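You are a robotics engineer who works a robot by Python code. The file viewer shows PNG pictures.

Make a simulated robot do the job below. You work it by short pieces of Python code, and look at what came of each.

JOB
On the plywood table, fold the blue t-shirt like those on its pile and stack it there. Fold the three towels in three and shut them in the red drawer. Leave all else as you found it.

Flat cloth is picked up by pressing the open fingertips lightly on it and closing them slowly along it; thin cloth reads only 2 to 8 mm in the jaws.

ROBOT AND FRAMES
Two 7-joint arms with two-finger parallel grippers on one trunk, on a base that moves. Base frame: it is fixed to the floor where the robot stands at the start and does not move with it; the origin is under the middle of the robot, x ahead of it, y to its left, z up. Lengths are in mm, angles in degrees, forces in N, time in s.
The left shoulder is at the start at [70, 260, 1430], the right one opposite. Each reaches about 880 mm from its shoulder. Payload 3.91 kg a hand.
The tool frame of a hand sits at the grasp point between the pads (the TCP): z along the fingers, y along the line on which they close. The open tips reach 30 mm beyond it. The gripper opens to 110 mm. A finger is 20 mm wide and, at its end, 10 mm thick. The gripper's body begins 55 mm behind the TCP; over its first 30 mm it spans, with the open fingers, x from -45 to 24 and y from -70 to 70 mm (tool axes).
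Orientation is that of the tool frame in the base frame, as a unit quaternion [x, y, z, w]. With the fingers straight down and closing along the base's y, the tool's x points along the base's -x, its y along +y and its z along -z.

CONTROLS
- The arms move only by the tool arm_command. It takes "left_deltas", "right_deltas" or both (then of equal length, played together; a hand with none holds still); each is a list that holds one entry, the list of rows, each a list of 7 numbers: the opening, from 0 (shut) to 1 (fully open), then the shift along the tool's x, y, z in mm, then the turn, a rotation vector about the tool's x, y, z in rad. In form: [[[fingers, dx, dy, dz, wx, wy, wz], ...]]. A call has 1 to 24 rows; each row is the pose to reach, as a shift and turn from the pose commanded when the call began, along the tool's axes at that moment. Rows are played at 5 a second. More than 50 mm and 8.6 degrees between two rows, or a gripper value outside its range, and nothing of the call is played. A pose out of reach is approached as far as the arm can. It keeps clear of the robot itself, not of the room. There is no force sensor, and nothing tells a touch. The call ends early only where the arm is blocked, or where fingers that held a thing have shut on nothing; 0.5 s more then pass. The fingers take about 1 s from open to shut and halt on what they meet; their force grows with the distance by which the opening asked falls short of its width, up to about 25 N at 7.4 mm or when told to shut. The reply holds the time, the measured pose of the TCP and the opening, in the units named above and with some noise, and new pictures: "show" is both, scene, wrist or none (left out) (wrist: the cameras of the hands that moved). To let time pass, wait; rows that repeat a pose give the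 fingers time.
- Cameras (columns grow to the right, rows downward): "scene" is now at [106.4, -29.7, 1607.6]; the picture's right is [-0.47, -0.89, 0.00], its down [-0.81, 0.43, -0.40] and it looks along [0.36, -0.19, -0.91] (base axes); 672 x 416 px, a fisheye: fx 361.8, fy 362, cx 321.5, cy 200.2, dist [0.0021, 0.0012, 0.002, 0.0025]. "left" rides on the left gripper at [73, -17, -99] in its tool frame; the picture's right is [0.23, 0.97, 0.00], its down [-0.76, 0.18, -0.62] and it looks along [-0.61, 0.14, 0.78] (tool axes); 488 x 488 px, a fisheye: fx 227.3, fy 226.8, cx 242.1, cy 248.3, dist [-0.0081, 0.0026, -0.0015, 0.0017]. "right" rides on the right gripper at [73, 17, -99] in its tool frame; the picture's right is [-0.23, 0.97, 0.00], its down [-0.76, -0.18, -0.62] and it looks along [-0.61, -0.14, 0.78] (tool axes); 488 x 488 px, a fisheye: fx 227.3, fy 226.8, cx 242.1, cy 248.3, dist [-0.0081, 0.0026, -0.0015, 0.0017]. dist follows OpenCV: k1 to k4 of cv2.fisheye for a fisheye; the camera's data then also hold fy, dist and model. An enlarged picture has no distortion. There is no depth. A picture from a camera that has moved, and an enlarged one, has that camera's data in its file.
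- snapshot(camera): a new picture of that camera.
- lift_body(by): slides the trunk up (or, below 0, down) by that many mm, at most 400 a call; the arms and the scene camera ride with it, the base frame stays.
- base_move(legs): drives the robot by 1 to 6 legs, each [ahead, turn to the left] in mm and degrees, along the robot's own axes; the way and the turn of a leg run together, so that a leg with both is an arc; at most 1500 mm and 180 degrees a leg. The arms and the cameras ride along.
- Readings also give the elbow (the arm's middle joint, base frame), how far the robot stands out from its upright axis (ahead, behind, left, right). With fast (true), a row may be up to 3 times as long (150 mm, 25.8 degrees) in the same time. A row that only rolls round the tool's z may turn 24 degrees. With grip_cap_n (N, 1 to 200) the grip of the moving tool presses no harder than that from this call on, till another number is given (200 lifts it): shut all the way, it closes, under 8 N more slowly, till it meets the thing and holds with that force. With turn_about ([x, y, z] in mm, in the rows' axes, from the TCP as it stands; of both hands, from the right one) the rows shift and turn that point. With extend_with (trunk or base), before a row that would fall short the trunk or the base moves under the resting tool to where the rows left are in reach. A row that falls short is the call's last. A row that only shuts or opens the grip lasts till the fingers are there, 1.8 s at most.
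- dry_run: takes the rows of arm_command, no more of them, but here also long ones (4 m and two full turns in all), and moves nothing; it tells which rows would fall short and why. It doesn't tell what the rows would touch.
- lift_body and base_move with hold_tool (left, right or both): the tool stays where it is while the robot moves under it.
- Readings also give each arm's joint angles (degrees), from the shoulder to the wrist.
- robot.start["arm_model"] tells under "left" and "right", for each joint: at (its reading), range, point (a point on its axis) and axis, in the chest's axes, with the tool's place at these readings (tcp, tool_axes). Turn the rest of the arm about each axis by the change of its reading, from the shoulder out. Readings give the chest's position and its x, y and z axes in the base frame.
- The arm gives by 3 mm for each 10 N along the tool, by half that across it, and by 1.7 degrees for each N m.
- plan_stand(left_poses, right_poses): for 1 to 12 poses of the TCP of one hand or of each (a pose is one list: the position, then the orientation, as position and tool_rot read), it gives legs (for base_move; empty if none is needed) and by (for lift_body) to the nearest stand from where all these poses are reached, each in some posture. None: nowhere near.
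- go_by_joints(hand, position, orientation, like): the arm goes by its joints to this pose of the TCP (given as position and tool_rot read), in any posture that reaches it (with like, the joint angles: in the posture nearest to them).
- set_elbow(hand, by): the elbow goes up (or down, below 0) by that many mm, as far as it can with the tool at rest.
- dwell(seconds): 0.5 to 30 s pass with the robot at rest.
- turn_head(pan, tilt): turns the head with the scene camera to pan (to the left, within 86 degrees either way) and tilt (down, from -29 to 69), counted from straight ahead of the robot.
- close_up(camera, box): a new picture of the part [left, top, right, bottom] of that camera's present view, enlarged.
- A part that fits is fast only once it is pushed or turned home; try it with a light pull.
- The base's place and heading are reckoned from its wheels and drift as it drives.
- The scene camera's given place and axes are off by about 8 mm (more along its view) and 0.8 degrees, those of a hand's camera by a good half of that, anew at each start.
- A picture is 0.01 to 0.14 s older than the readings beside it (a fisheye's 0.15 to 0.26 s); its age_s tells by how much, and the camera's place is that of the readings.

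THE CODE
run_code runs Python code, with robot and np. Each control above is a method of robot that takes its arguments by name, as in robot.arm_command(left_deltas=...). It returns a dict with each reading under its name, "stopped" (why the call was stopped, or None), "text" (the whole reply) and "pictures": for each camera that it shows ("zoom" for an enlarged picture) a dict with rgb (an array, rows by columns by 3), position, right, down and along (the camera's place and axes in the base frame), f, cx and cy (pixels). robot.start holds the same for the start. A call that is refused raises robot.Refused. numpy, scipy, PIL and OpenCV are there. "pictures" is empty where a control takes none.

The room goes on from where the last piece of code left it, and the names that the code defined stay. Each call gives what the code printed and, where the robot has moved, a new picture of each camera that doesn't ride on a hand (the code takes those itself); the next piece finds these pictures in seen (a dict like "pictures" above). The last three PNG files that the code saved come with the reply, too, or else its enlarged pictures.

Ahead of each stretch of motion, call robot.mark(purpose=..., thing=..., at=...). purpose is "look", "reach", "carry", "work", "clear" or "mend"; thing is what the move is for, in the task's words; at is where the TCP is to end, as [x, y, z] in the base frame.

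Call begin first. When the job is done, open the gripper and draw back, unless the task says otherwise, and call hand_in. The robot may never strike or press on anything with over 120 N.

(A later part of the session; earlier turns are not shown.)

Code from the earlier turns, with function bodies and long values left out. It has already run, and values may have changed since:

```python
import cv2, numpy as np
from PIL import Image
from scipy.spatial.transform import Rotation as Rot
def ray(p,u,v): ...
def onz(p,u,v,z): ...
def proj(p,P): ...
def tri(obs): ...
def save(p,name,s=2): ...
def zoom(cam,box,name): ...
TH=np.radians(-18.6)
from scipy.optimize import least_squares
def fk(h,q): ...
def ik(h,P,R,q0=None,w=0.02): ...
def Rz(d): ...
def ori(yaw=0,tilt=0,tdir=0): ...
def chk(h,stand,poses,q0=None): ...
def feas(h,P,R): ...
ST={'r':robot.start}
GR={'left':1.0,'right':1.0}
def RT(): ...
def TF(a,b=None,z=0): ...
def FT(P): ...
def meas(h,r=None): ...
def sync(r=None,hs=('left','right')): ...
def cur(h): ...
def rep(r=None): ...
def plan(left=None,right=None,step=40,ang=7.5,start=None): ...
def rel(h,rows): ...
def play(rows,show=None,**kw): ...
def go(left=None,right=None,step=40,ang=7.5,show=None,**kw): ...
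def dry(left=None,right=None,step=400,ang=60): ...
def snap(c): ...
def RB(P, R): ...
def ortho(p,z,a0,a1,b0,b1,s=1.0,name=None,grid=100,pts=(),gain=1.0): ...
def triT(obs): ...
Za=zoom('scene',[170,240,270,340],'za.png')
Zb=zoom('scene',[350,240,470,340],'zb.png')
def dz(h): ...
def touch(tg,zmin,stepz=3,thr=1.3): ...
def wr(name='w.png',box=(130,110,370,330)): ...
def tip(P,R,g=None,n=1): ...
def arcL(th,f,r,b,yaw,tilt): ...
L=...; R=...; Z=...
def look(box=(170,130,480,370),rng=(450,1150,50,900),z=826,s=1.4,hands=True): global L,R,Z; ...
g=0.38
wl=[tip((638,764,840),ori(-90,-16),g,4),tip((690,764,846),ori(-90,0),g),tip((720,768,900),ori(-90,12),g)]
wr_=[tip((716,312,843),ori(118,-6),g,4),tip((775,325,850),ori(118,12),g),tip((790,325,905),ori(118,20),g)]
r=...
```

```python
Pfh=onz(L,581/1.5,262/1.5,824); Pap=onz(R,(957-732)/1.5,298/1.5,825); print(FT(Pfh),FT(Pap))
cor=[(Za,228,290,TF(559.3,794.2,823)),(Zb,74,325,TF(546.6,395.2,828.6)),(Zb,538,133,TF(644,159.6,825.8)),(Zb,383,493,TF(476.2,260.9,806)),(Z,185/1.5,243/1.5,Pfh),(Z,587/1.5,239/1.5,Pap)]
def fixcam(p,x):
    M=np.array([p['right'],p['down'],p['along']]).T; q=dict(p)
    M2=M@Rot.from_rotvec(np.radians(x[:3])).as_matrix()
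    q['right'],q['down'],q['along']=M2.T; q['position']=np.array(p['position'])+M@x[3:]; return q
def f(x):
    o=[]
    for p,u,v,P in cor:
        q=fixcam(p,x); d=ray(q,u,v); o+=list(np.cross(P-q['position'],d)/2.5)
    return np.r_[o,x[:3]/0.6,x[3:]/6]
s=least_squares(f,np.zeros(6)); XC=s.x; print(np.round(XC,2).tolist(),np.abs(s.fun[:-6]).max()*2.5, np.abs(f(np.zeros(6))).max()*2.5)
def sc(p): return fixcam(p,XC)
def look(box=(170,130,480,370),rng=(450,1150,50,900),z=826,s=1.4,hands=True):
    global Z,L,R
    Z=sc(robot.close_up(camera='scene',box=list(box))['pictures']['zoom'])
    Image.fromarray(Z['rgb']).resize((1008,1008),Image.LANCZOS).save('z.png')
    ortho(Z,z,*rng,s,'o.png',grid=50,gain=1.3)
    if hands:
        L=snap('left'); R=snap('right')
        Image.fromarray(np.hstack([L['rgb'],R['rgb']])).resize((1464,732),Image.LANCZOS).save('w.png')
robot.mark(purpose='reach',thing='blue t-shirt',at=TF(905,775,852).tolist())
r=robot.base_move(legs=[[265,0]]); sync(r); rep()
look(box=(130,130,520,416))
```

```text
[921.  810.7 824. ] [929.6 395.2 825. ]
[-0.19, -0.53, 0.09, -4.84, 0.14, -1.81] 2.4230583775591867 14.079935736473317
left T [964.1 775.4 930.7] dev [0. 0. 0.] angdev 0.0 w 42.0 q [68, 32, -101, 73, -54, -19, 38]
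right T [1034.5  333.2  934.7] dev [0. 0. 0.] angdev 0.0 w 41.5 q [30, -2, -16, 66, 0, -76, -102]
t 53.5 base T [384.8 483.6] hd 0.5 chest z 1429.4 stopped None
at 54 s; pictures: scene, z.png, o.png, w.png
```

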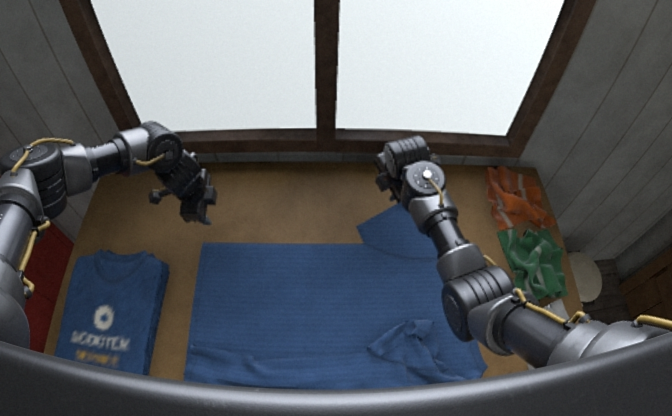

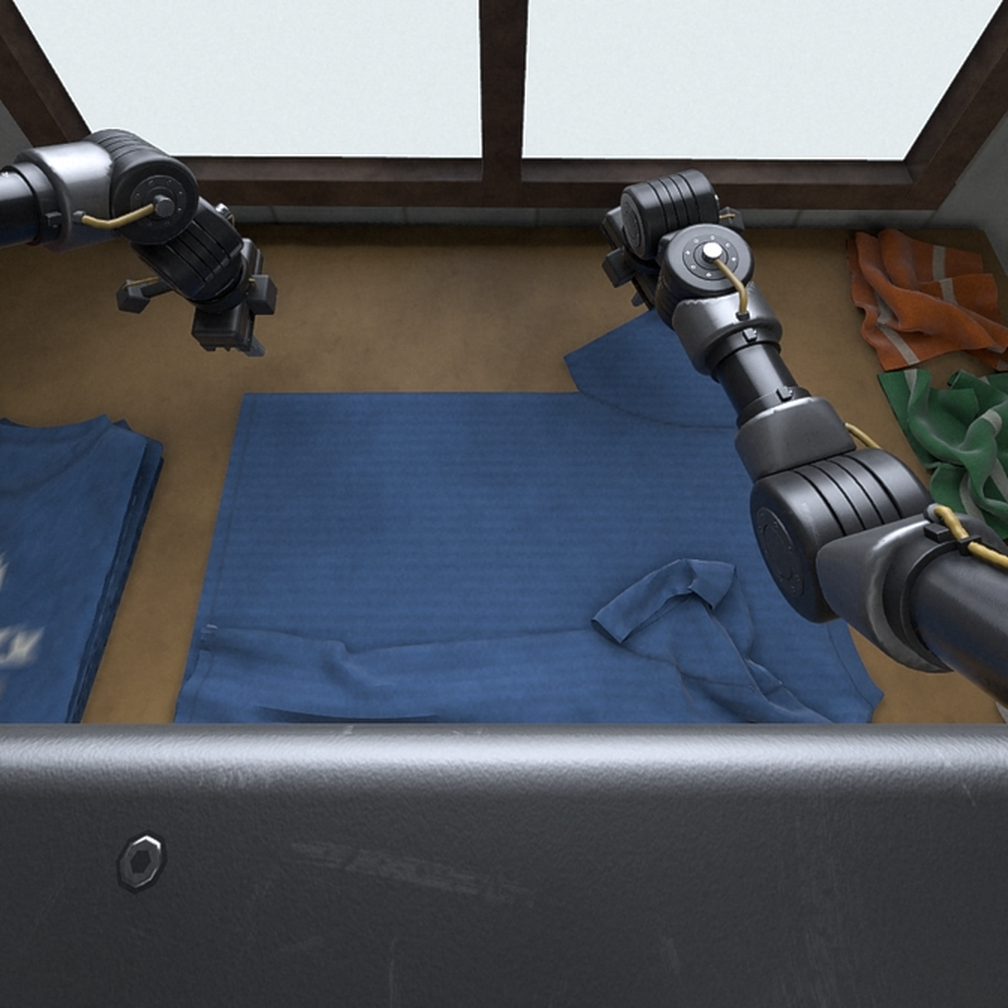

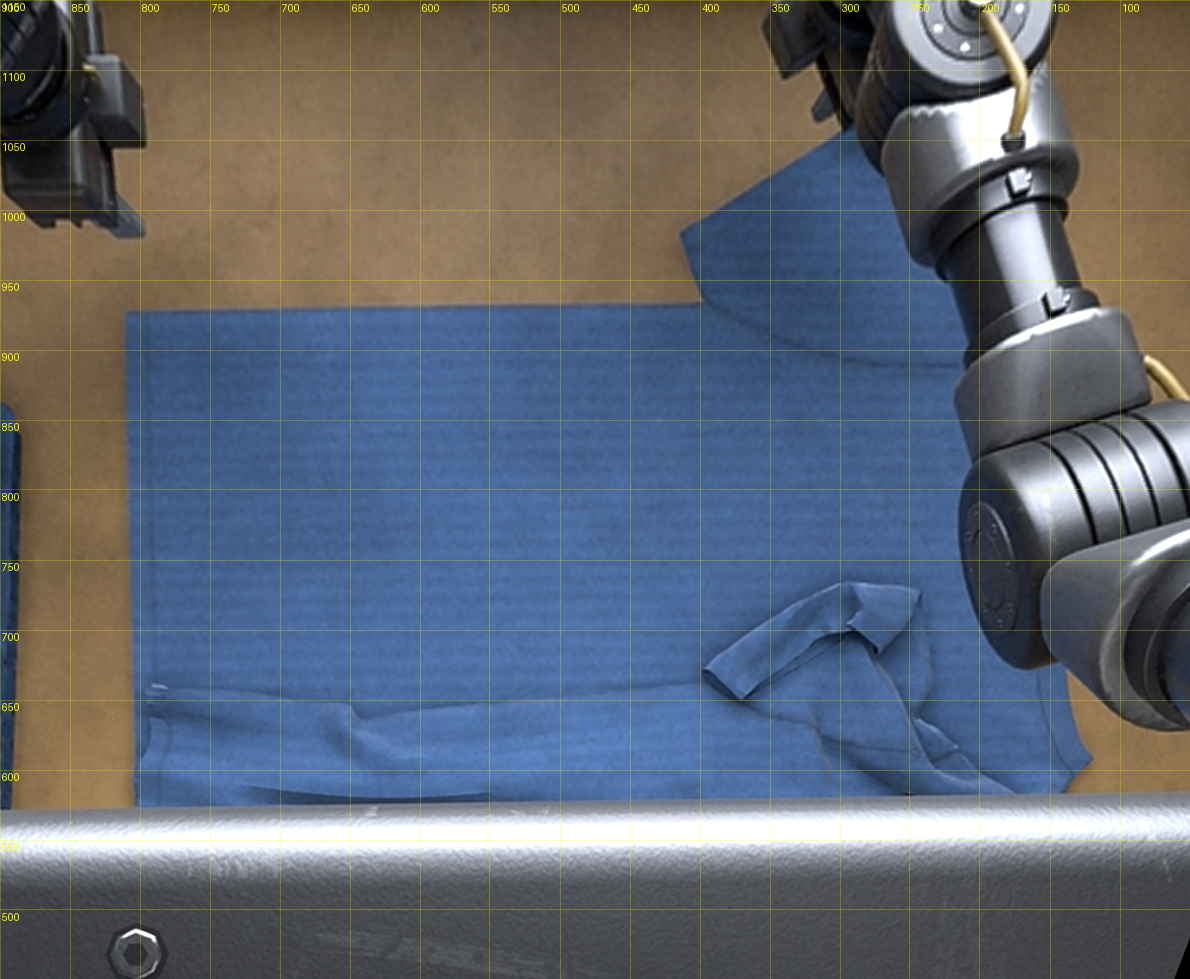

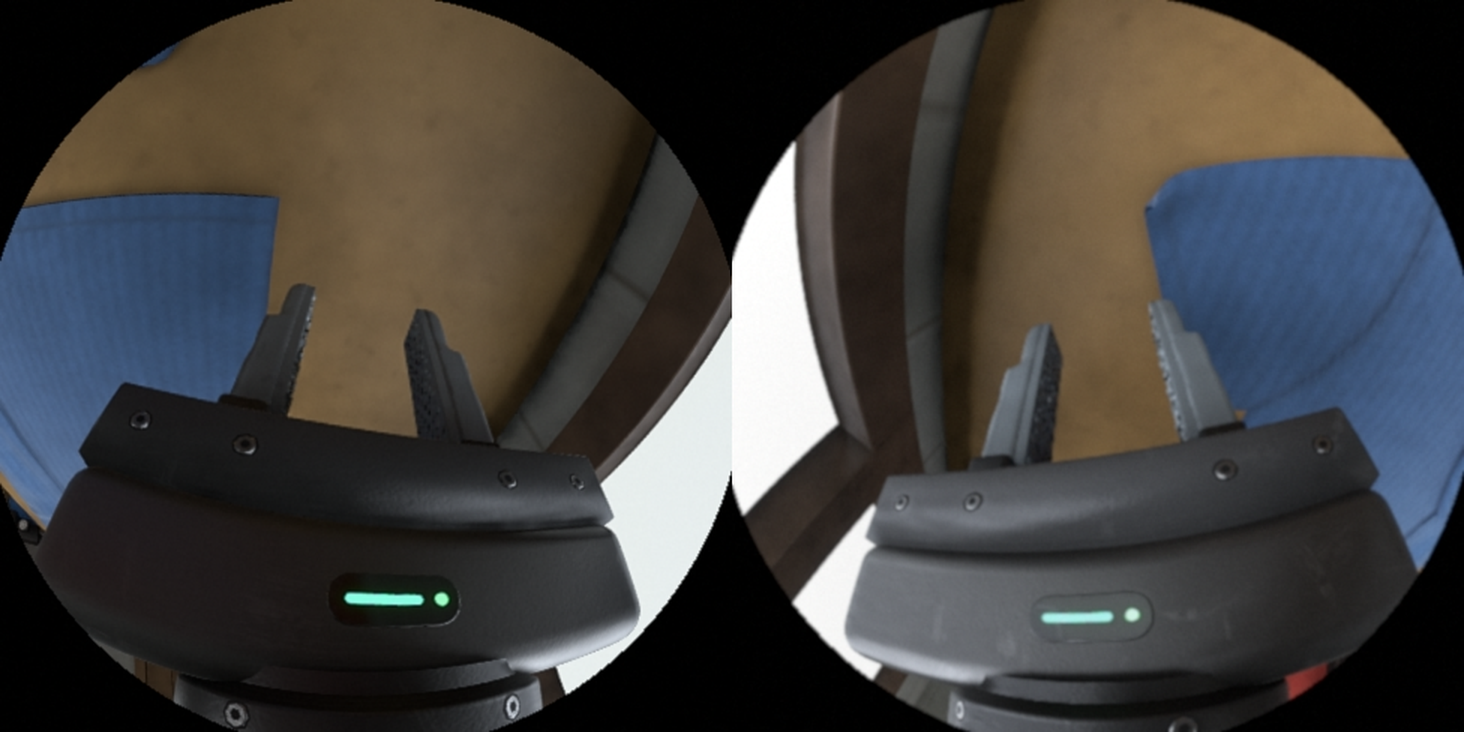

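```python
def pT(p,u,v,z): return FT(onz(p,u,v,z))
print('hem corner',pT(L,279/1.5,198/1.5,824),'edge',pT(L,269/1.5,305/1.5,824))
print('cuff top',pT(R,(1146-732)/1.5,208/1.5,835),'cuff',pT(R,(1160-732)/1.5,292/1.5,825),'top edge',pT(R,(1185-732)/1.5,170/1.5,825),pT(R,(1400-732)/1.5,158/1.5,825))
ortho(R,825,850,1120,150,450,2.5,'or.png',grid=20,gain=1.2)
g=42/110
wl=[((907,783,875),ori(-90),g),((907,783,852),ori(-90),g)]; wr_=[((1019,316,875),ori(123),g),((1019,316,852),ori(123),g)]
dry(wl,wr_,step=25,ang=6)
```

```text
hem corner [928.4 810.  824. ] edge [931.  738.6 824. ]
cuff top [1052.4  288.1  835. ] cuff [1027.5  337.7  825. ] top edge [1039.8  258.6  825. ] [923.6 185.7 825. ]
every row is in reach
at 54 s; pictures: scene, or.png
```

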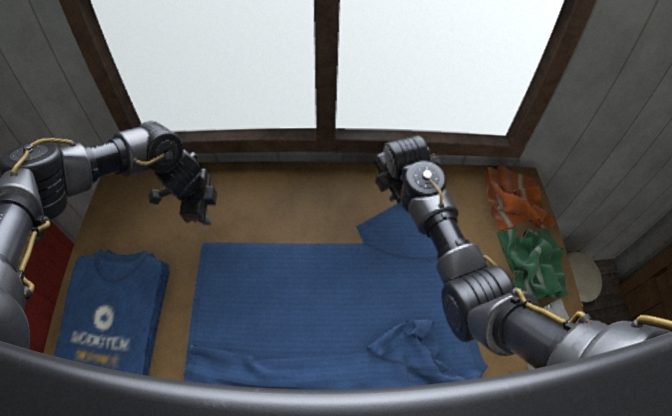

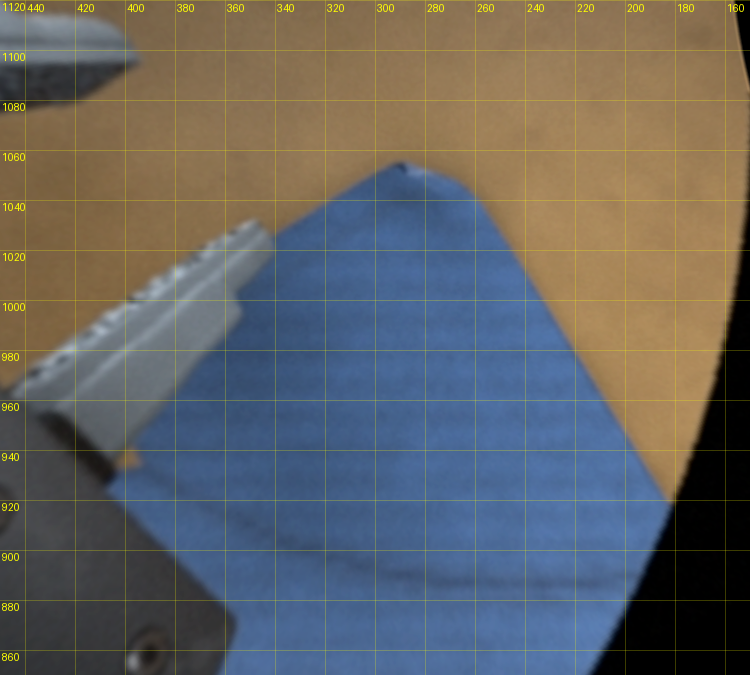

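```python
g=40/110
wl=[((906,785,872),ori(-90),g),((906,785,856),ori(-90),g)]; wr_=[((1023,294,872),ori(120),g),((1023,294,856),ori(120),g)]
r=dry(wl+[((906,785,850),None,g)],wr_+[((1023,294,850),None,g)],step=25,ang=6)
if 'every row' in r['text']:
    go(wl,wr_,step=25,ang=6)
    touch({'left':(906,785,851),'right':(1023,294,851)},843,stepz=2)
    wr()
```

```text
every row is in reach
left T [907.4 784.6 854.9] dev [ 1.4 -0.4 -1.1] angdev 0.1 w 38.9 q [62, 28, -103, 63, -55, -11, 34]
right T [1025.   293.7  854.2] dev [ 2.  -0.3 -1.8] angdev 0.2 w 39.4 q [47, -4, -6, 19, -5, -66, -108]
t 55.8 base T [384.8 483.6] hd 0.5 chest z 1429.3 stopped None
left 851.0 lag 1.2 None
right 851.0 lag 2.0 None
left 849.0 lag 3.0 None
at 57 s; pictures: scene, w.png
```

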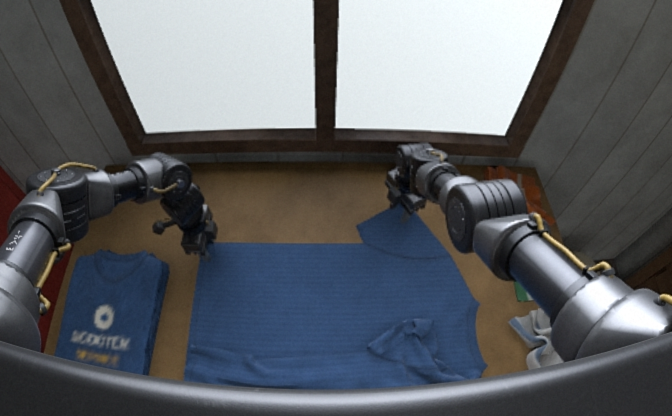

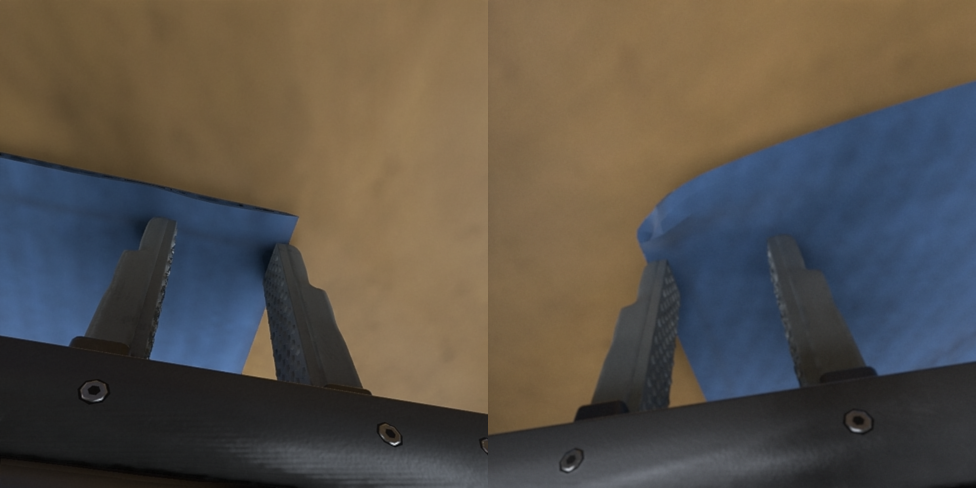

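```python
go([((890,785,850),None,0.0,8),(None,None,0.0,1)],[((1009,286,850.5),None,0.0,8),(None,None,0.0,1)])
wr()
wl=[tip((860,787,858),ori(-90,6),0),tip((822,789,893),ori(-90,18),0),tip((800,788,872),ori(-90,30),0),tip((786,786,842),ori(-90,42),0)]
wr_=[tip((918,284,920),ori(108,10),0),tip((822,283,1010),ori(90,28),0),tip((745,284,935),ori(75,36),0),tip((674,286,850),ori(62,42),0)]
r=dry(wl,wr_,step=28,ang=6)
```

```text
left T [892.8 784.5 852.2] dev [ 2.8 -0.5  2.2] angdev 0.2 w 4.3 q [61, 29, -102, 66, -55, -12, 35]
right T [1011.7  287.4  853. ] dev [2.7 1.4 2.5] angdev 0.2 w 5.8 q [41, -4, -5, 32, -2, -73, -111]
t 58.8 base T [384.8 483.6] hd 0.5 chest z 1429.5 stopped None
every row is in reach
at 59 s; pictures: scene, w.png
```

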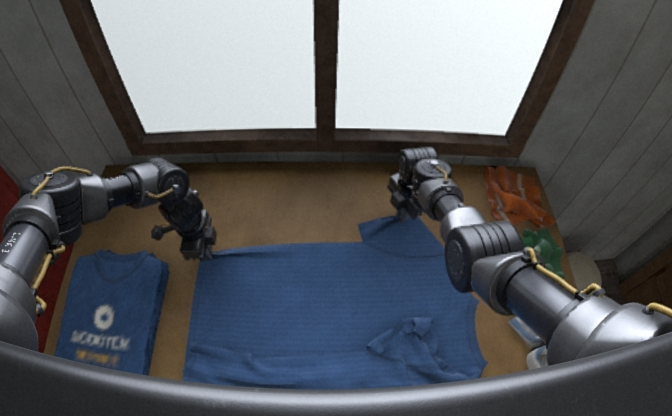

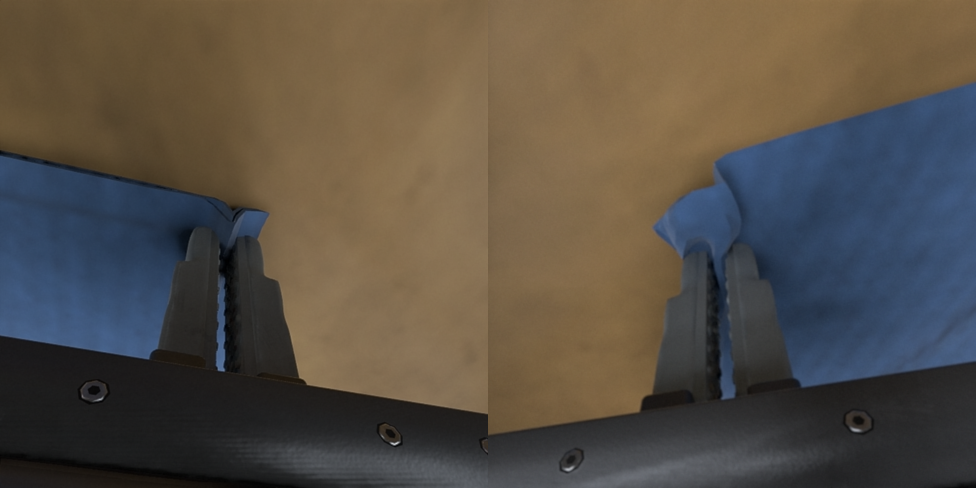

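```python
robot.mark(purpose='work',thing='blue t-shirt',at=TF(766,786,864).tolist())
r=go(wl[:3],wr_[:3],step=25,ang=6); look(box=(130,130,520,416))
```

```text
left T [787.  787.8 897.4] dev [ 2.  -0.2 -0.6] angdev 0.3 w 4.3 q [50, 52, -110, 112, -6, -57, 17]
right T [727.9 283.7 958.1] dev [ 0.6 -0.3 -1.2] angdev 0.3 w 3.4 q [36, 39, -89, 128, -58, -88, 73]
t 62.9 base T [384.7 483.5] hd 0.5 chest z 1430.2 stopped None
at 64 s; pictures: scene, z.png, o.png, w.png
```

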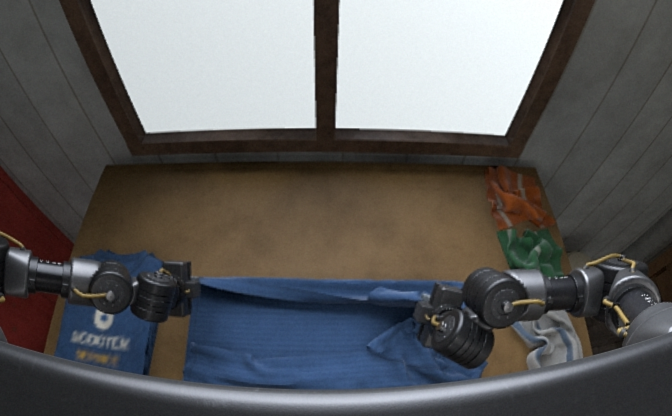

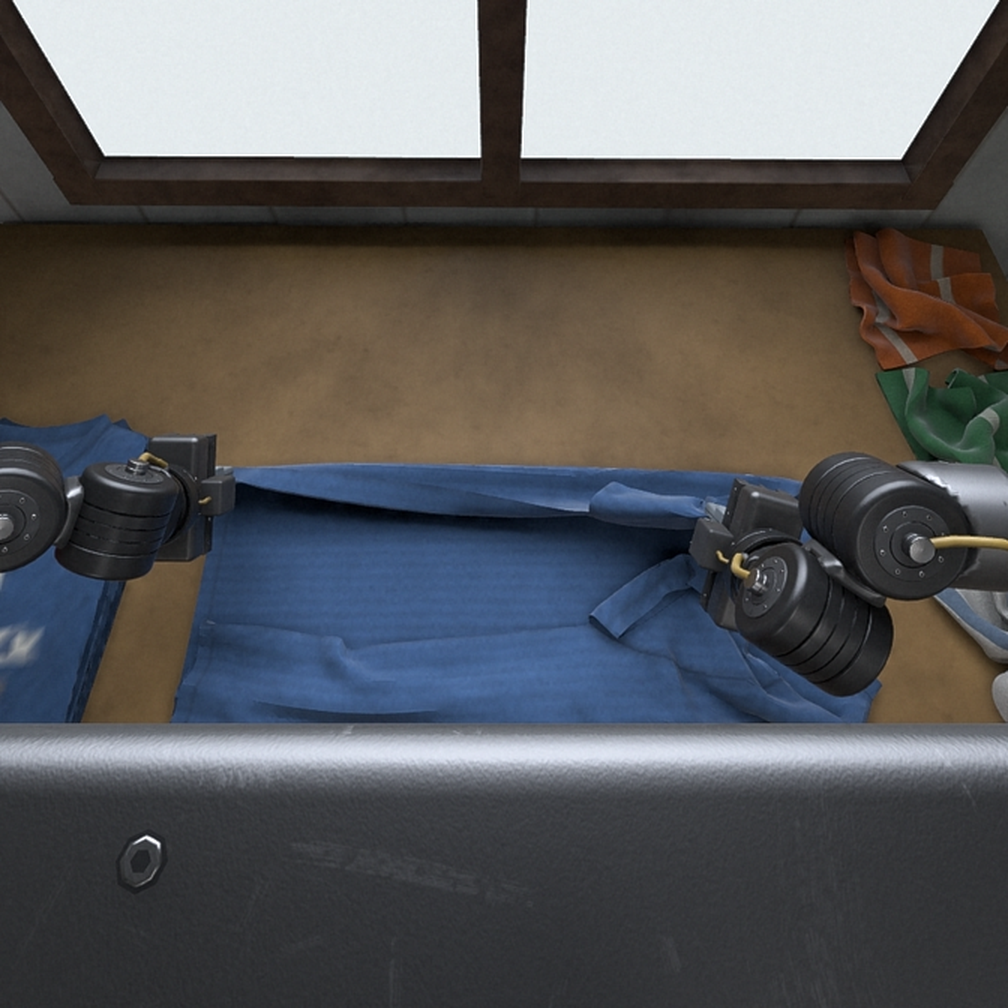

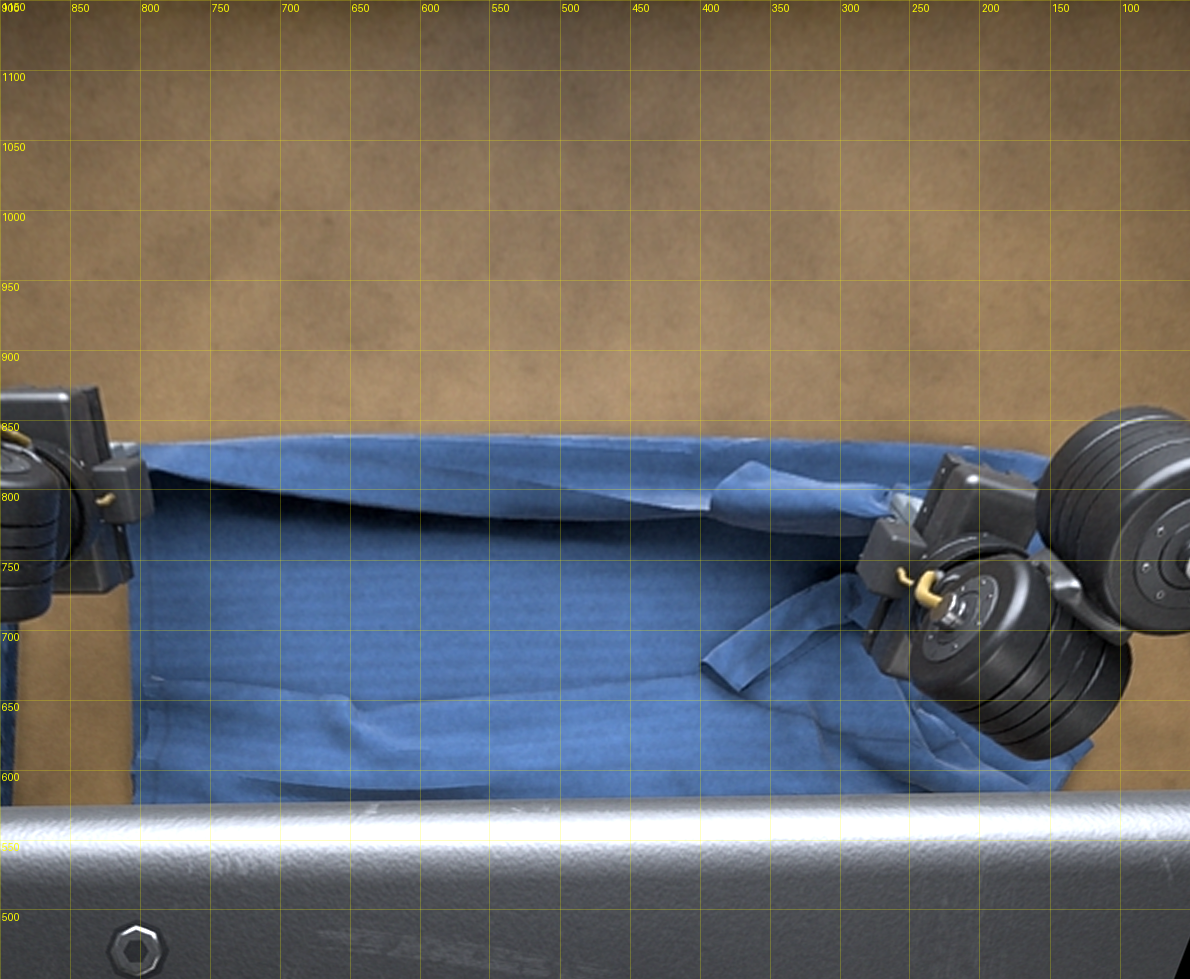

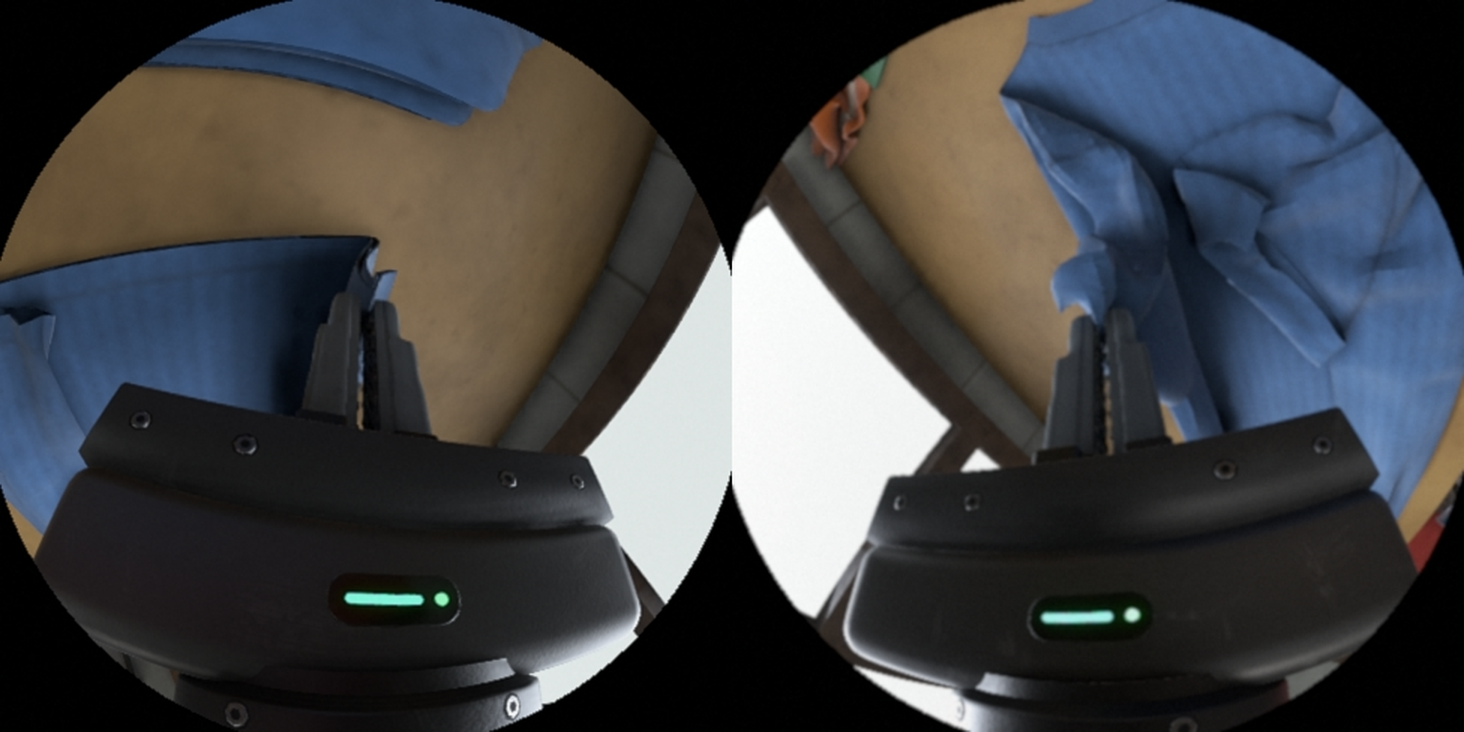

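```python
r=go([tip((770,786,842),ori(-90,42),0)],[tip((660,286,852),ori(62,42),0)],step=22,ang=6); look(box=(130,130,520,416))
```

```text
left T [751.6 785.8 864.2] dev [ 1.7 -0.2 -0.1] angdev 0.4 w 4.1 q [38, 46, -124, 106, 52, -54, -21]
right T [641.1 286.9 873.4] dev [ 1.2  0.9 -0.9] angdev 0.2 w 3.4 q [39, 23, -124, 113, -68, -105, 128]
t 65.3 base T [384.8 483.6] hd 0.5 chest z 1429.2 stopped None
at 65 s; pictures: scene, z.png, o.png, w.png
```

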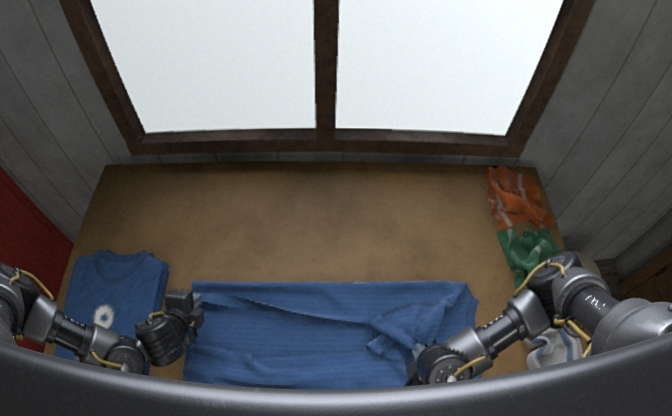

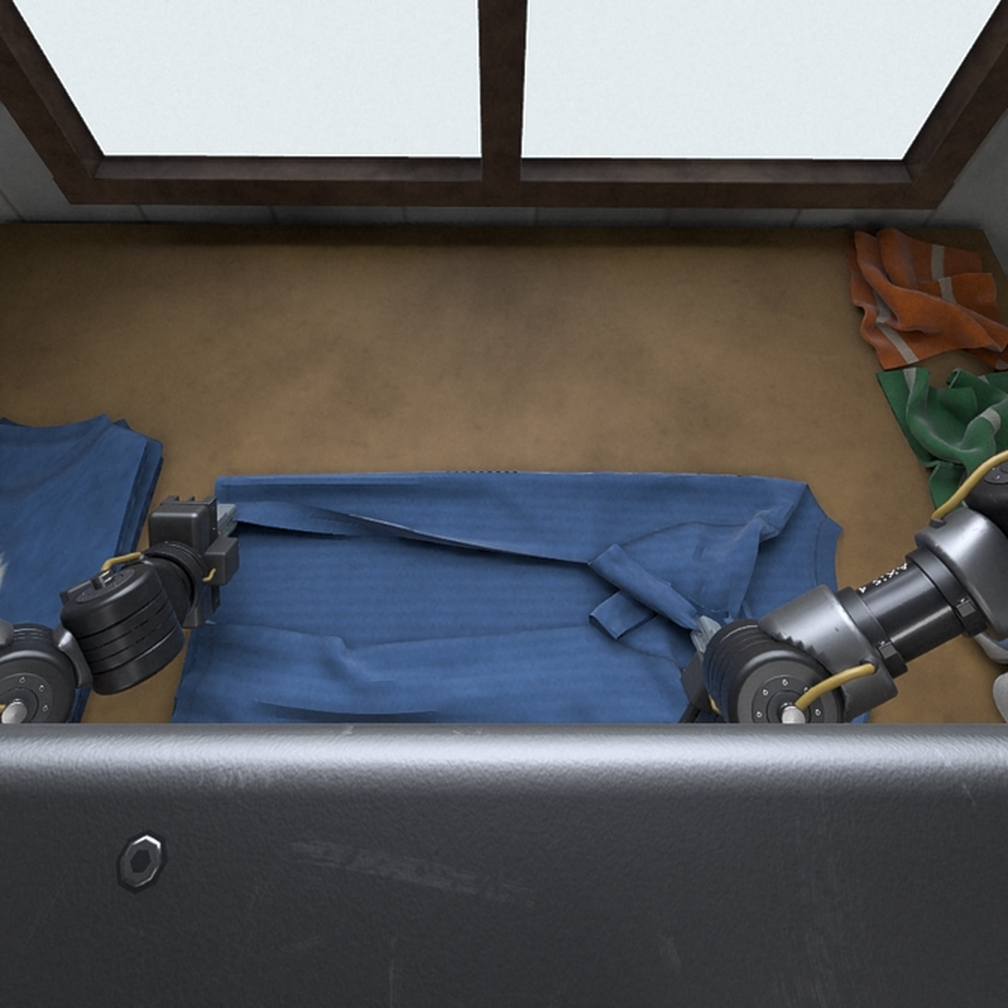

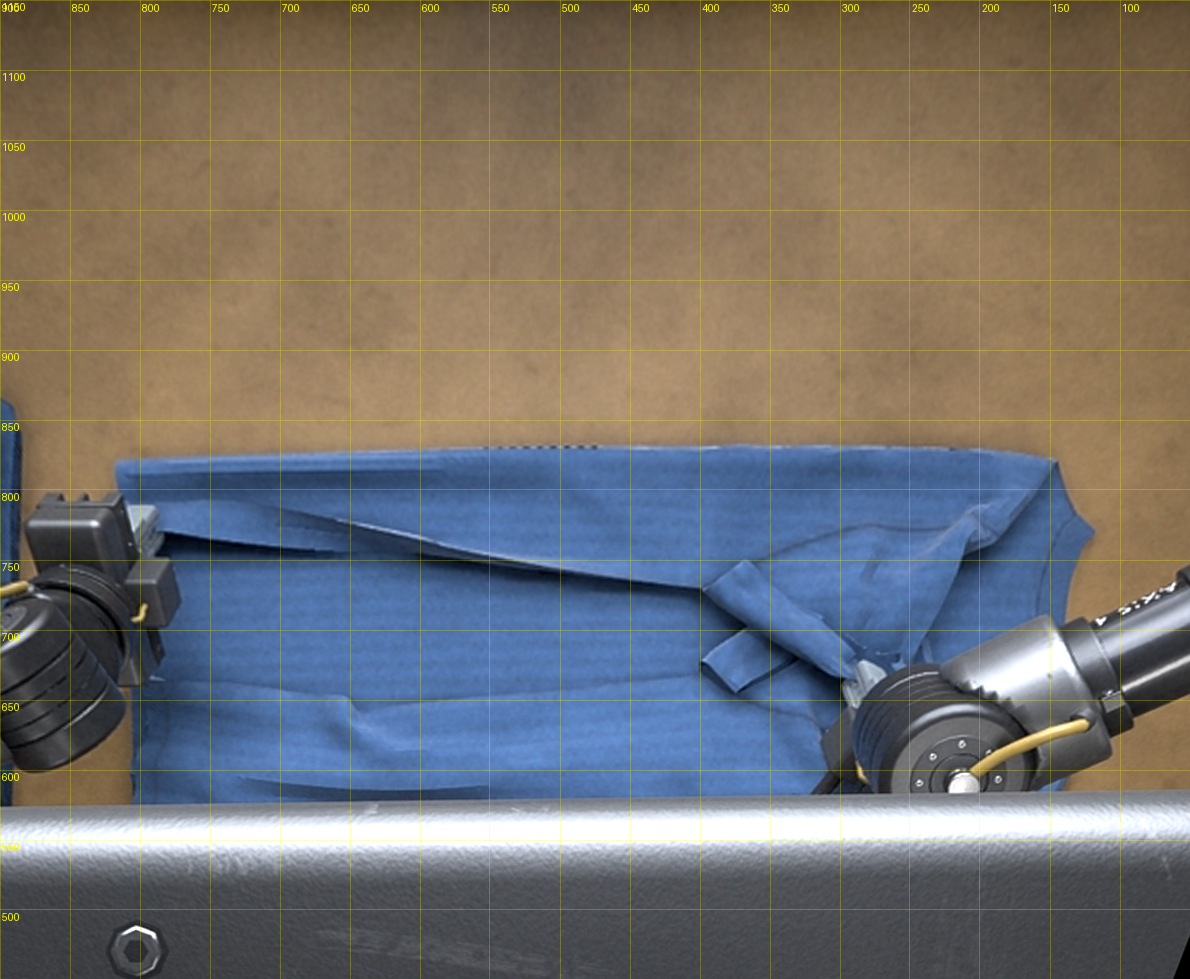

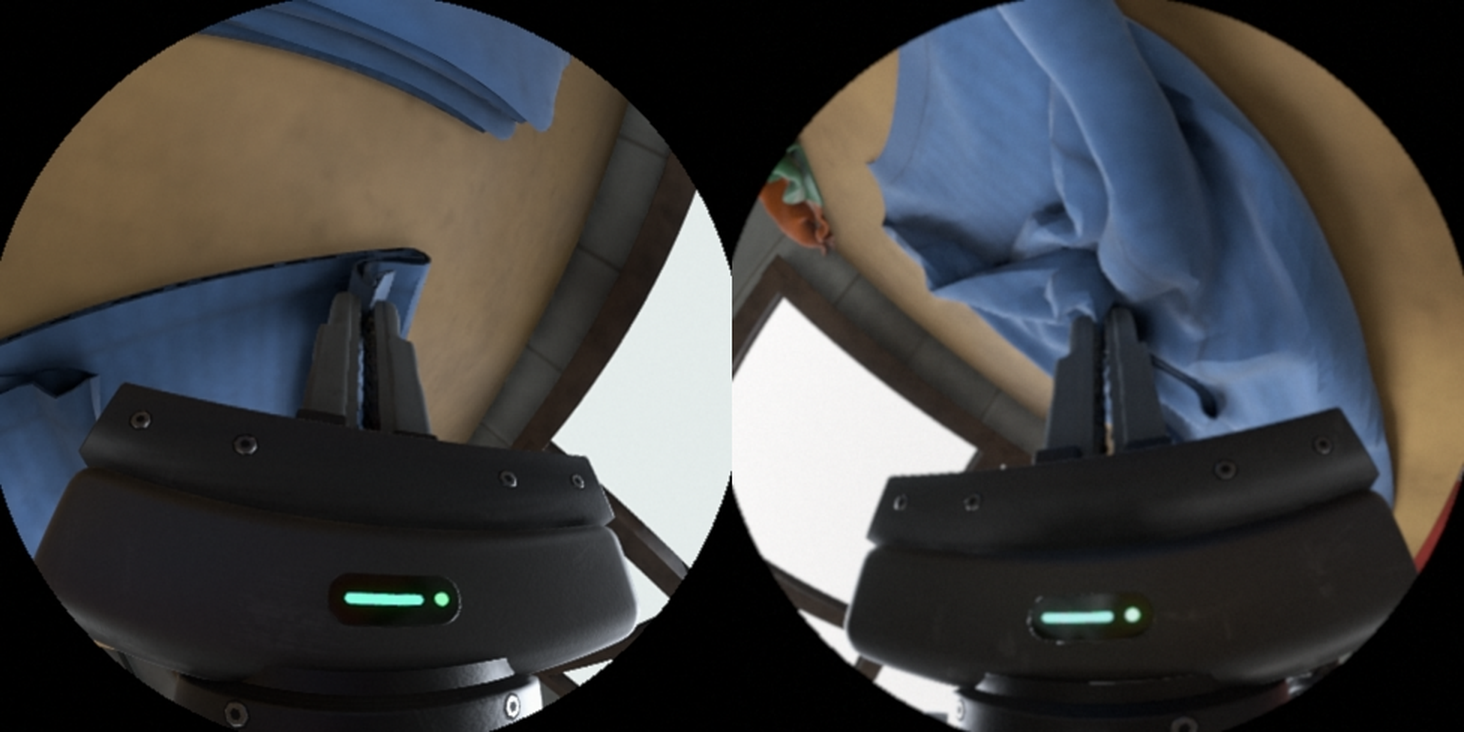

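```python
g=0.25
wl=[tip((758,786,840),ori(-90,26),g,3),tip((708,786,841),ori(-90,18),g),tip((690,786,915),ori(-90,22),g)]
wr_=[tip((648,288,852),ori(62,30),g,3),tip((600,282,852),ori(62,26),g),tip((590,280,925),ori(62,30),g)]
r=dry(wl,wr_,step=25,ang=6)
if 'every row' in r['text']:
    robot.mark(purpose='clear',thing='blue t-shirt',at=TF(679,786,943).tolist())
    r=go(wl,wr_,step=25,ang=6); look(box=(130,130,520,416))
```

```text
every row is in reach
left T [680.9 785.9 942.7] dev [ 2.1 -0.1 -0.1] angdev 0.2 w 27.4 q [46, 59, -107, 130, -24, -67, 31]
right T [575.9 280.1 949.8] dev [ 0.9  0.1 -1.2] angdev 0.4 w 27.6 q [26, 38, -103, 137, -50, -106, 88]
t 67.8 base T [384.8 483.6] hd 0.5 chest z 1429.1 stopped None
at 68 s; pictures: scene, z.png, o.png, w.png
```

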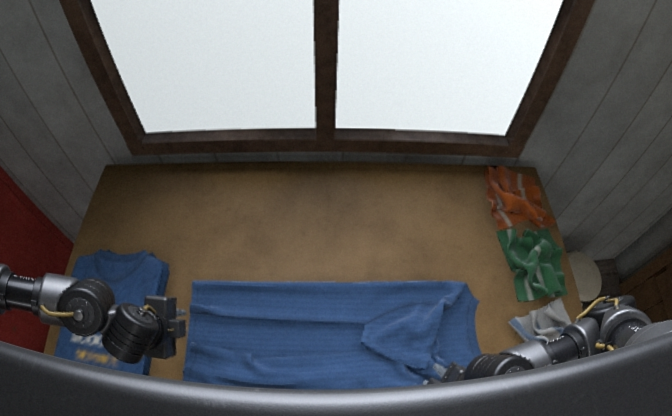

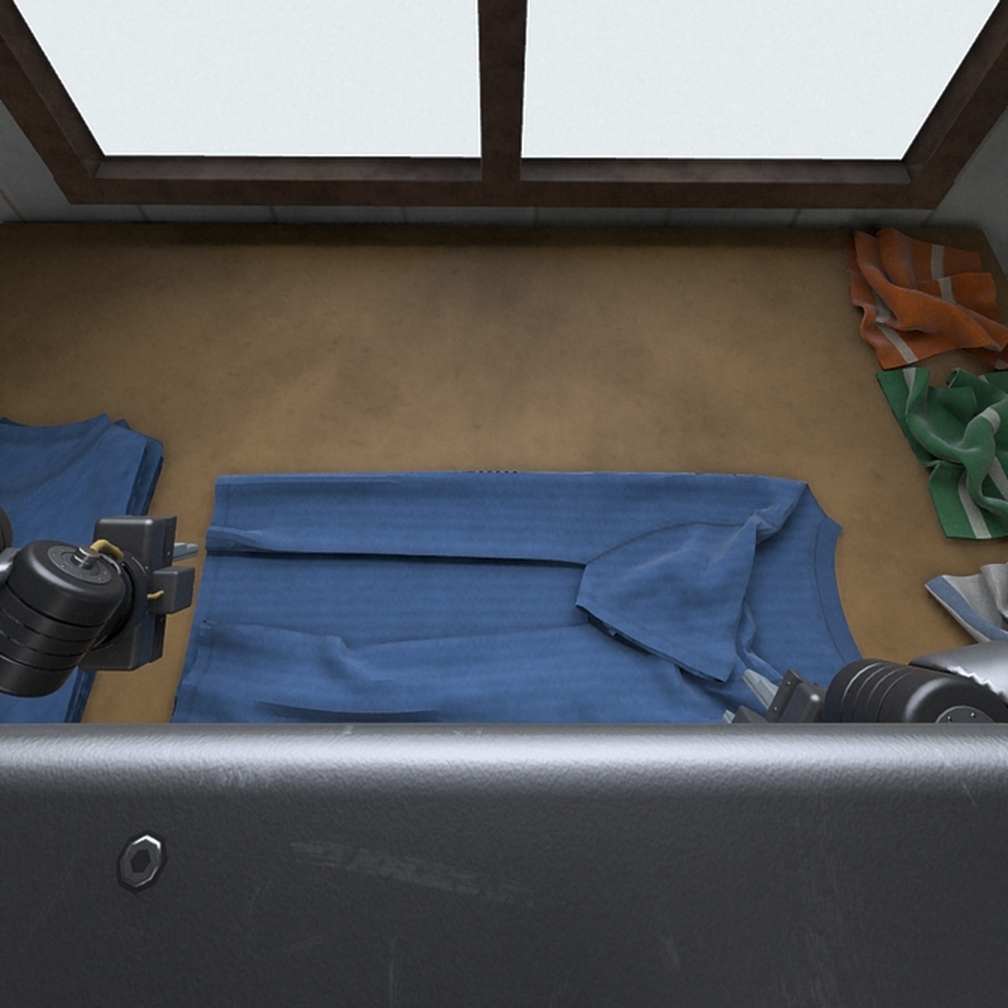

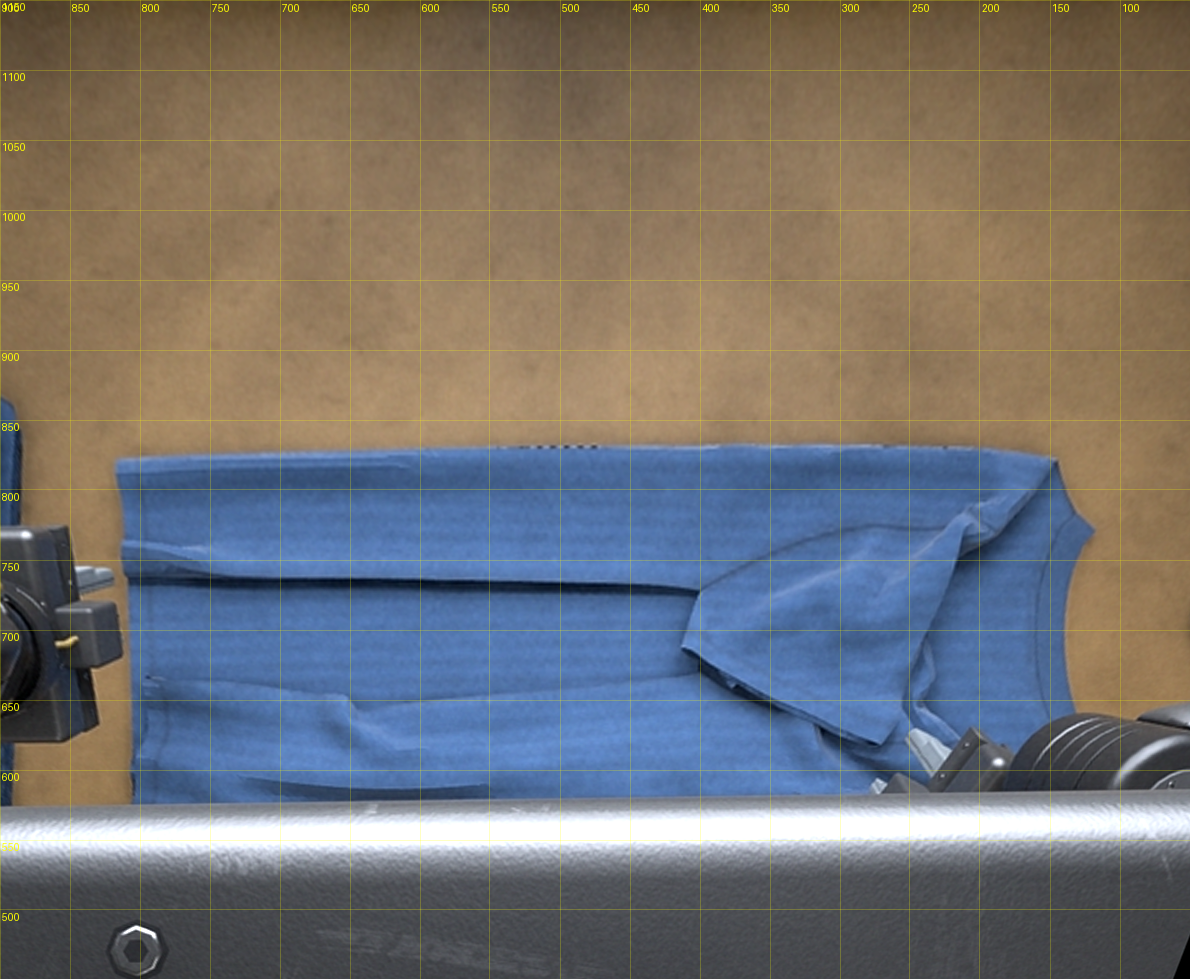

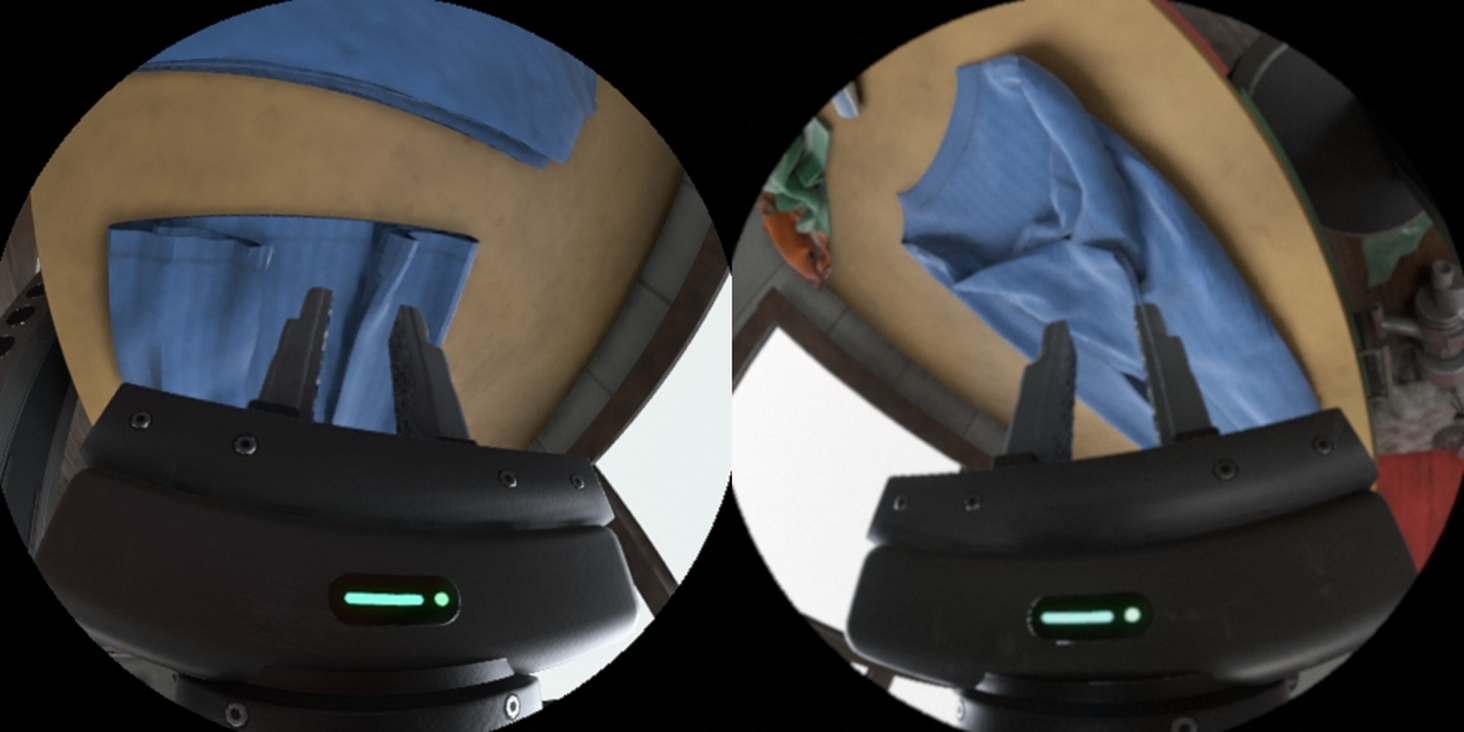

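```python
def pose7(w): return [float(v) for v in TF(w[0])]+[float(v) for v in Rot.from_matrix(RT()@w[1]).as_quat()]
def after(legs):
    x,y,h=ST['r']['robot x, y, heading']
    for d,t in legs:
        if abs(t)<1e-6: x+=d*np.cos(np.radians(h)); y+=d*np.sin(np.radians(h))
        else:
            R_=d/np.radians(t); x+=R_*(np.sin(np.radians(h+t))-np.sin(np.radians(h))); y-=R_*(np.cos(np.radians(h+t))-np.cos(np.radians(h)))
        h+=t
    return FT([x,y,0])[:2],round(h-np.degrees(TH),1)
def ps(wl,wr_):
    a={}
    if wl: a['left_poses']=[pose7(w) for w in wl]
    if wr_: a['right_poses']=[pose7(w) for w in wr_]
    r=robot.plan_stand(**a); 
    print({k:v for k,v in r.items() if k not in('pictures','text')}, r['text'][:300])
    if r.get('legs') is not None: print('   ->',after(r['legs']))
    return r
for ap in (465,650,780):
    f=lambda a,y:[tip((a,785,822),ori(y)),tip((a,ap,1146),ori(y,45,90)),tip((a,ap-315,850),ori(y,25,90))]
    print(ap); ps(f(580,0),f(798,180))
```

```text
465
{'stopped': None, 'legs': None, 'by': None} legs: None
by: None
650
{'stopped': None, 'legs': None, 'by': None} legs: None
by: None
780
{'stopped': None, 'legs': None, 'by': None} legs: None
by: None
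at 68 s; pictures: scene
```

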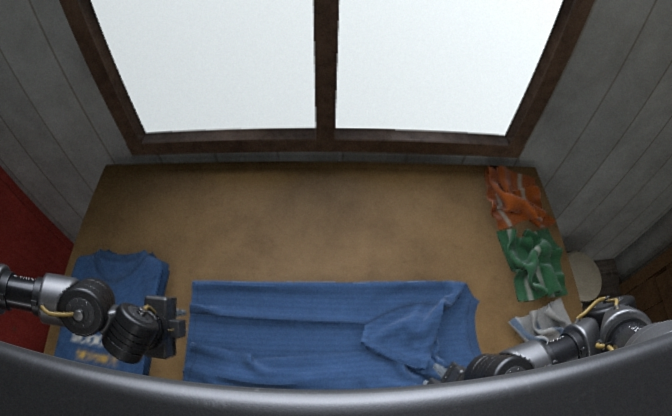

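```python
def probe(h,P,R):
    Pt,Rt=RB(P,R)
    rows=[(TF(Pt),RT()@Rt,GR[h])]
    try: t=robot.dry_run(**{h+'_deltas':rel(h,rows)})['text']
    except robot.Refused as e: return 'REF'+str(e)[:60]
    if 'every row' in t: return 'ok'
    if 'another posture' in t: return 'ok*'
    import re
    m=re.search(r'trunk moved by (-?[\d.]+)',t)
    if m: return 'T'+m.group(1)[:-2]
    return '-'
for nm,R_ in [('vert',ori(-60)),('tilt30',ori(-60,30,30)),('tiltR20',ori(-60,20,-60))]:
    print(nm)
    for x in (700,600,500,400,300,200):
        print(x,[(y,probe('left',(x,y,860),R_)) for y in (100,0,-60,-120,-180,-240)])
```

```text
vert
700 [(100, 'T-150'), (0, 'T-300'), (-60, 'T-300'), (-120, 'T-300'), (-180, '-'), (-240, '-')]
600 [(100, 'ok'), (0, 'T-150'), (-60, 'T-250'), (-120, 'T-300'), (-180, '-'), (-240, '-')]
500 [(100, 'ok'), (0, 'ok'), (-60, 'T-50'), (-120, 'T-200'), (-180, '-'), (-240, '-')]
400 [(100, 'ok'), (0, 'ok'), (-60, 'ok'), (-120, 'T-50'), (-180, '-'), (-240, '-')]
300 [(100, 'ok'), (0, 'ok'), (-60, 'ok'), (-120, 'T-50'), (-180, '-'), (-240, '-')]
200 [(100, 'ok'), (0, 'ok'), (-60, 'ok'), (-120, 'T-800'), (-180, '-'), (-240, '-')]
tilt30
700 [(100, 'T-150'), (0, 'T-150'), (-60, 'T-300'), (-120, '-'), (-180, '-'), (-240, '-')]
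600 [(100, 'ok'), (0, 'ok'), (-60, 'T-150'), (-120, '-'), (-180, '-'), (-240, '-')]
500 [(100, 'ok'), (0, 'ok'), (-60, 'ok*'), (-120, '-'), (-180, '-'), (-240, '-')]
400 [(100, 'ok'), (0, 'ok'), (-60, 'ok*'), (-120, '-'), (-180, '-'), (-240, '-')]
300 [(100, 'ok'), (0, 'ok'), (-60, 'ok*'), (-120, '-'), (-180, '-'), (-240, '-')]
200 [(100, 'ok'), (0, 'ok'), (-60, 'ok*'), (-120, '-'), (-180, '-'), (-240, '-')]
tiltR20
700 [(100, 'T-200'), (0, 'T-150'), (-60, 'T-200'), (-120, 'T-300'), (-180, 'T-300'), (-240, '-')]
600 [(100, 'ok'), (0, 'ok'), (-60, 'T-100'), (-120, 'T-200'), (-180, 'T-300'), (-240, '-')]
500 [(100, 'ok'), (0, 'ok'), (-60, 'ok'), (-120, 'ok'), (-180, 'T-100'), (-240, '-')]
400 [(100, 'ok'), (0, 'ok'), (-60, 'ok'), (-120, 'ok'), (-180, 'ok'), (-240, '-')]
300 [(100, 'ok'), (0, 'ok'), (-60, 'ok'), (-120, 'ok'), (-180, 'ok'), (-240, '-')]
200 [(100, 'ok'), (0, 'ok'), (-60, 'ok'), (-120, 'ok'), (-180, 'T-700'), (-240, '-')]
at 68 s; pictures: scene
```

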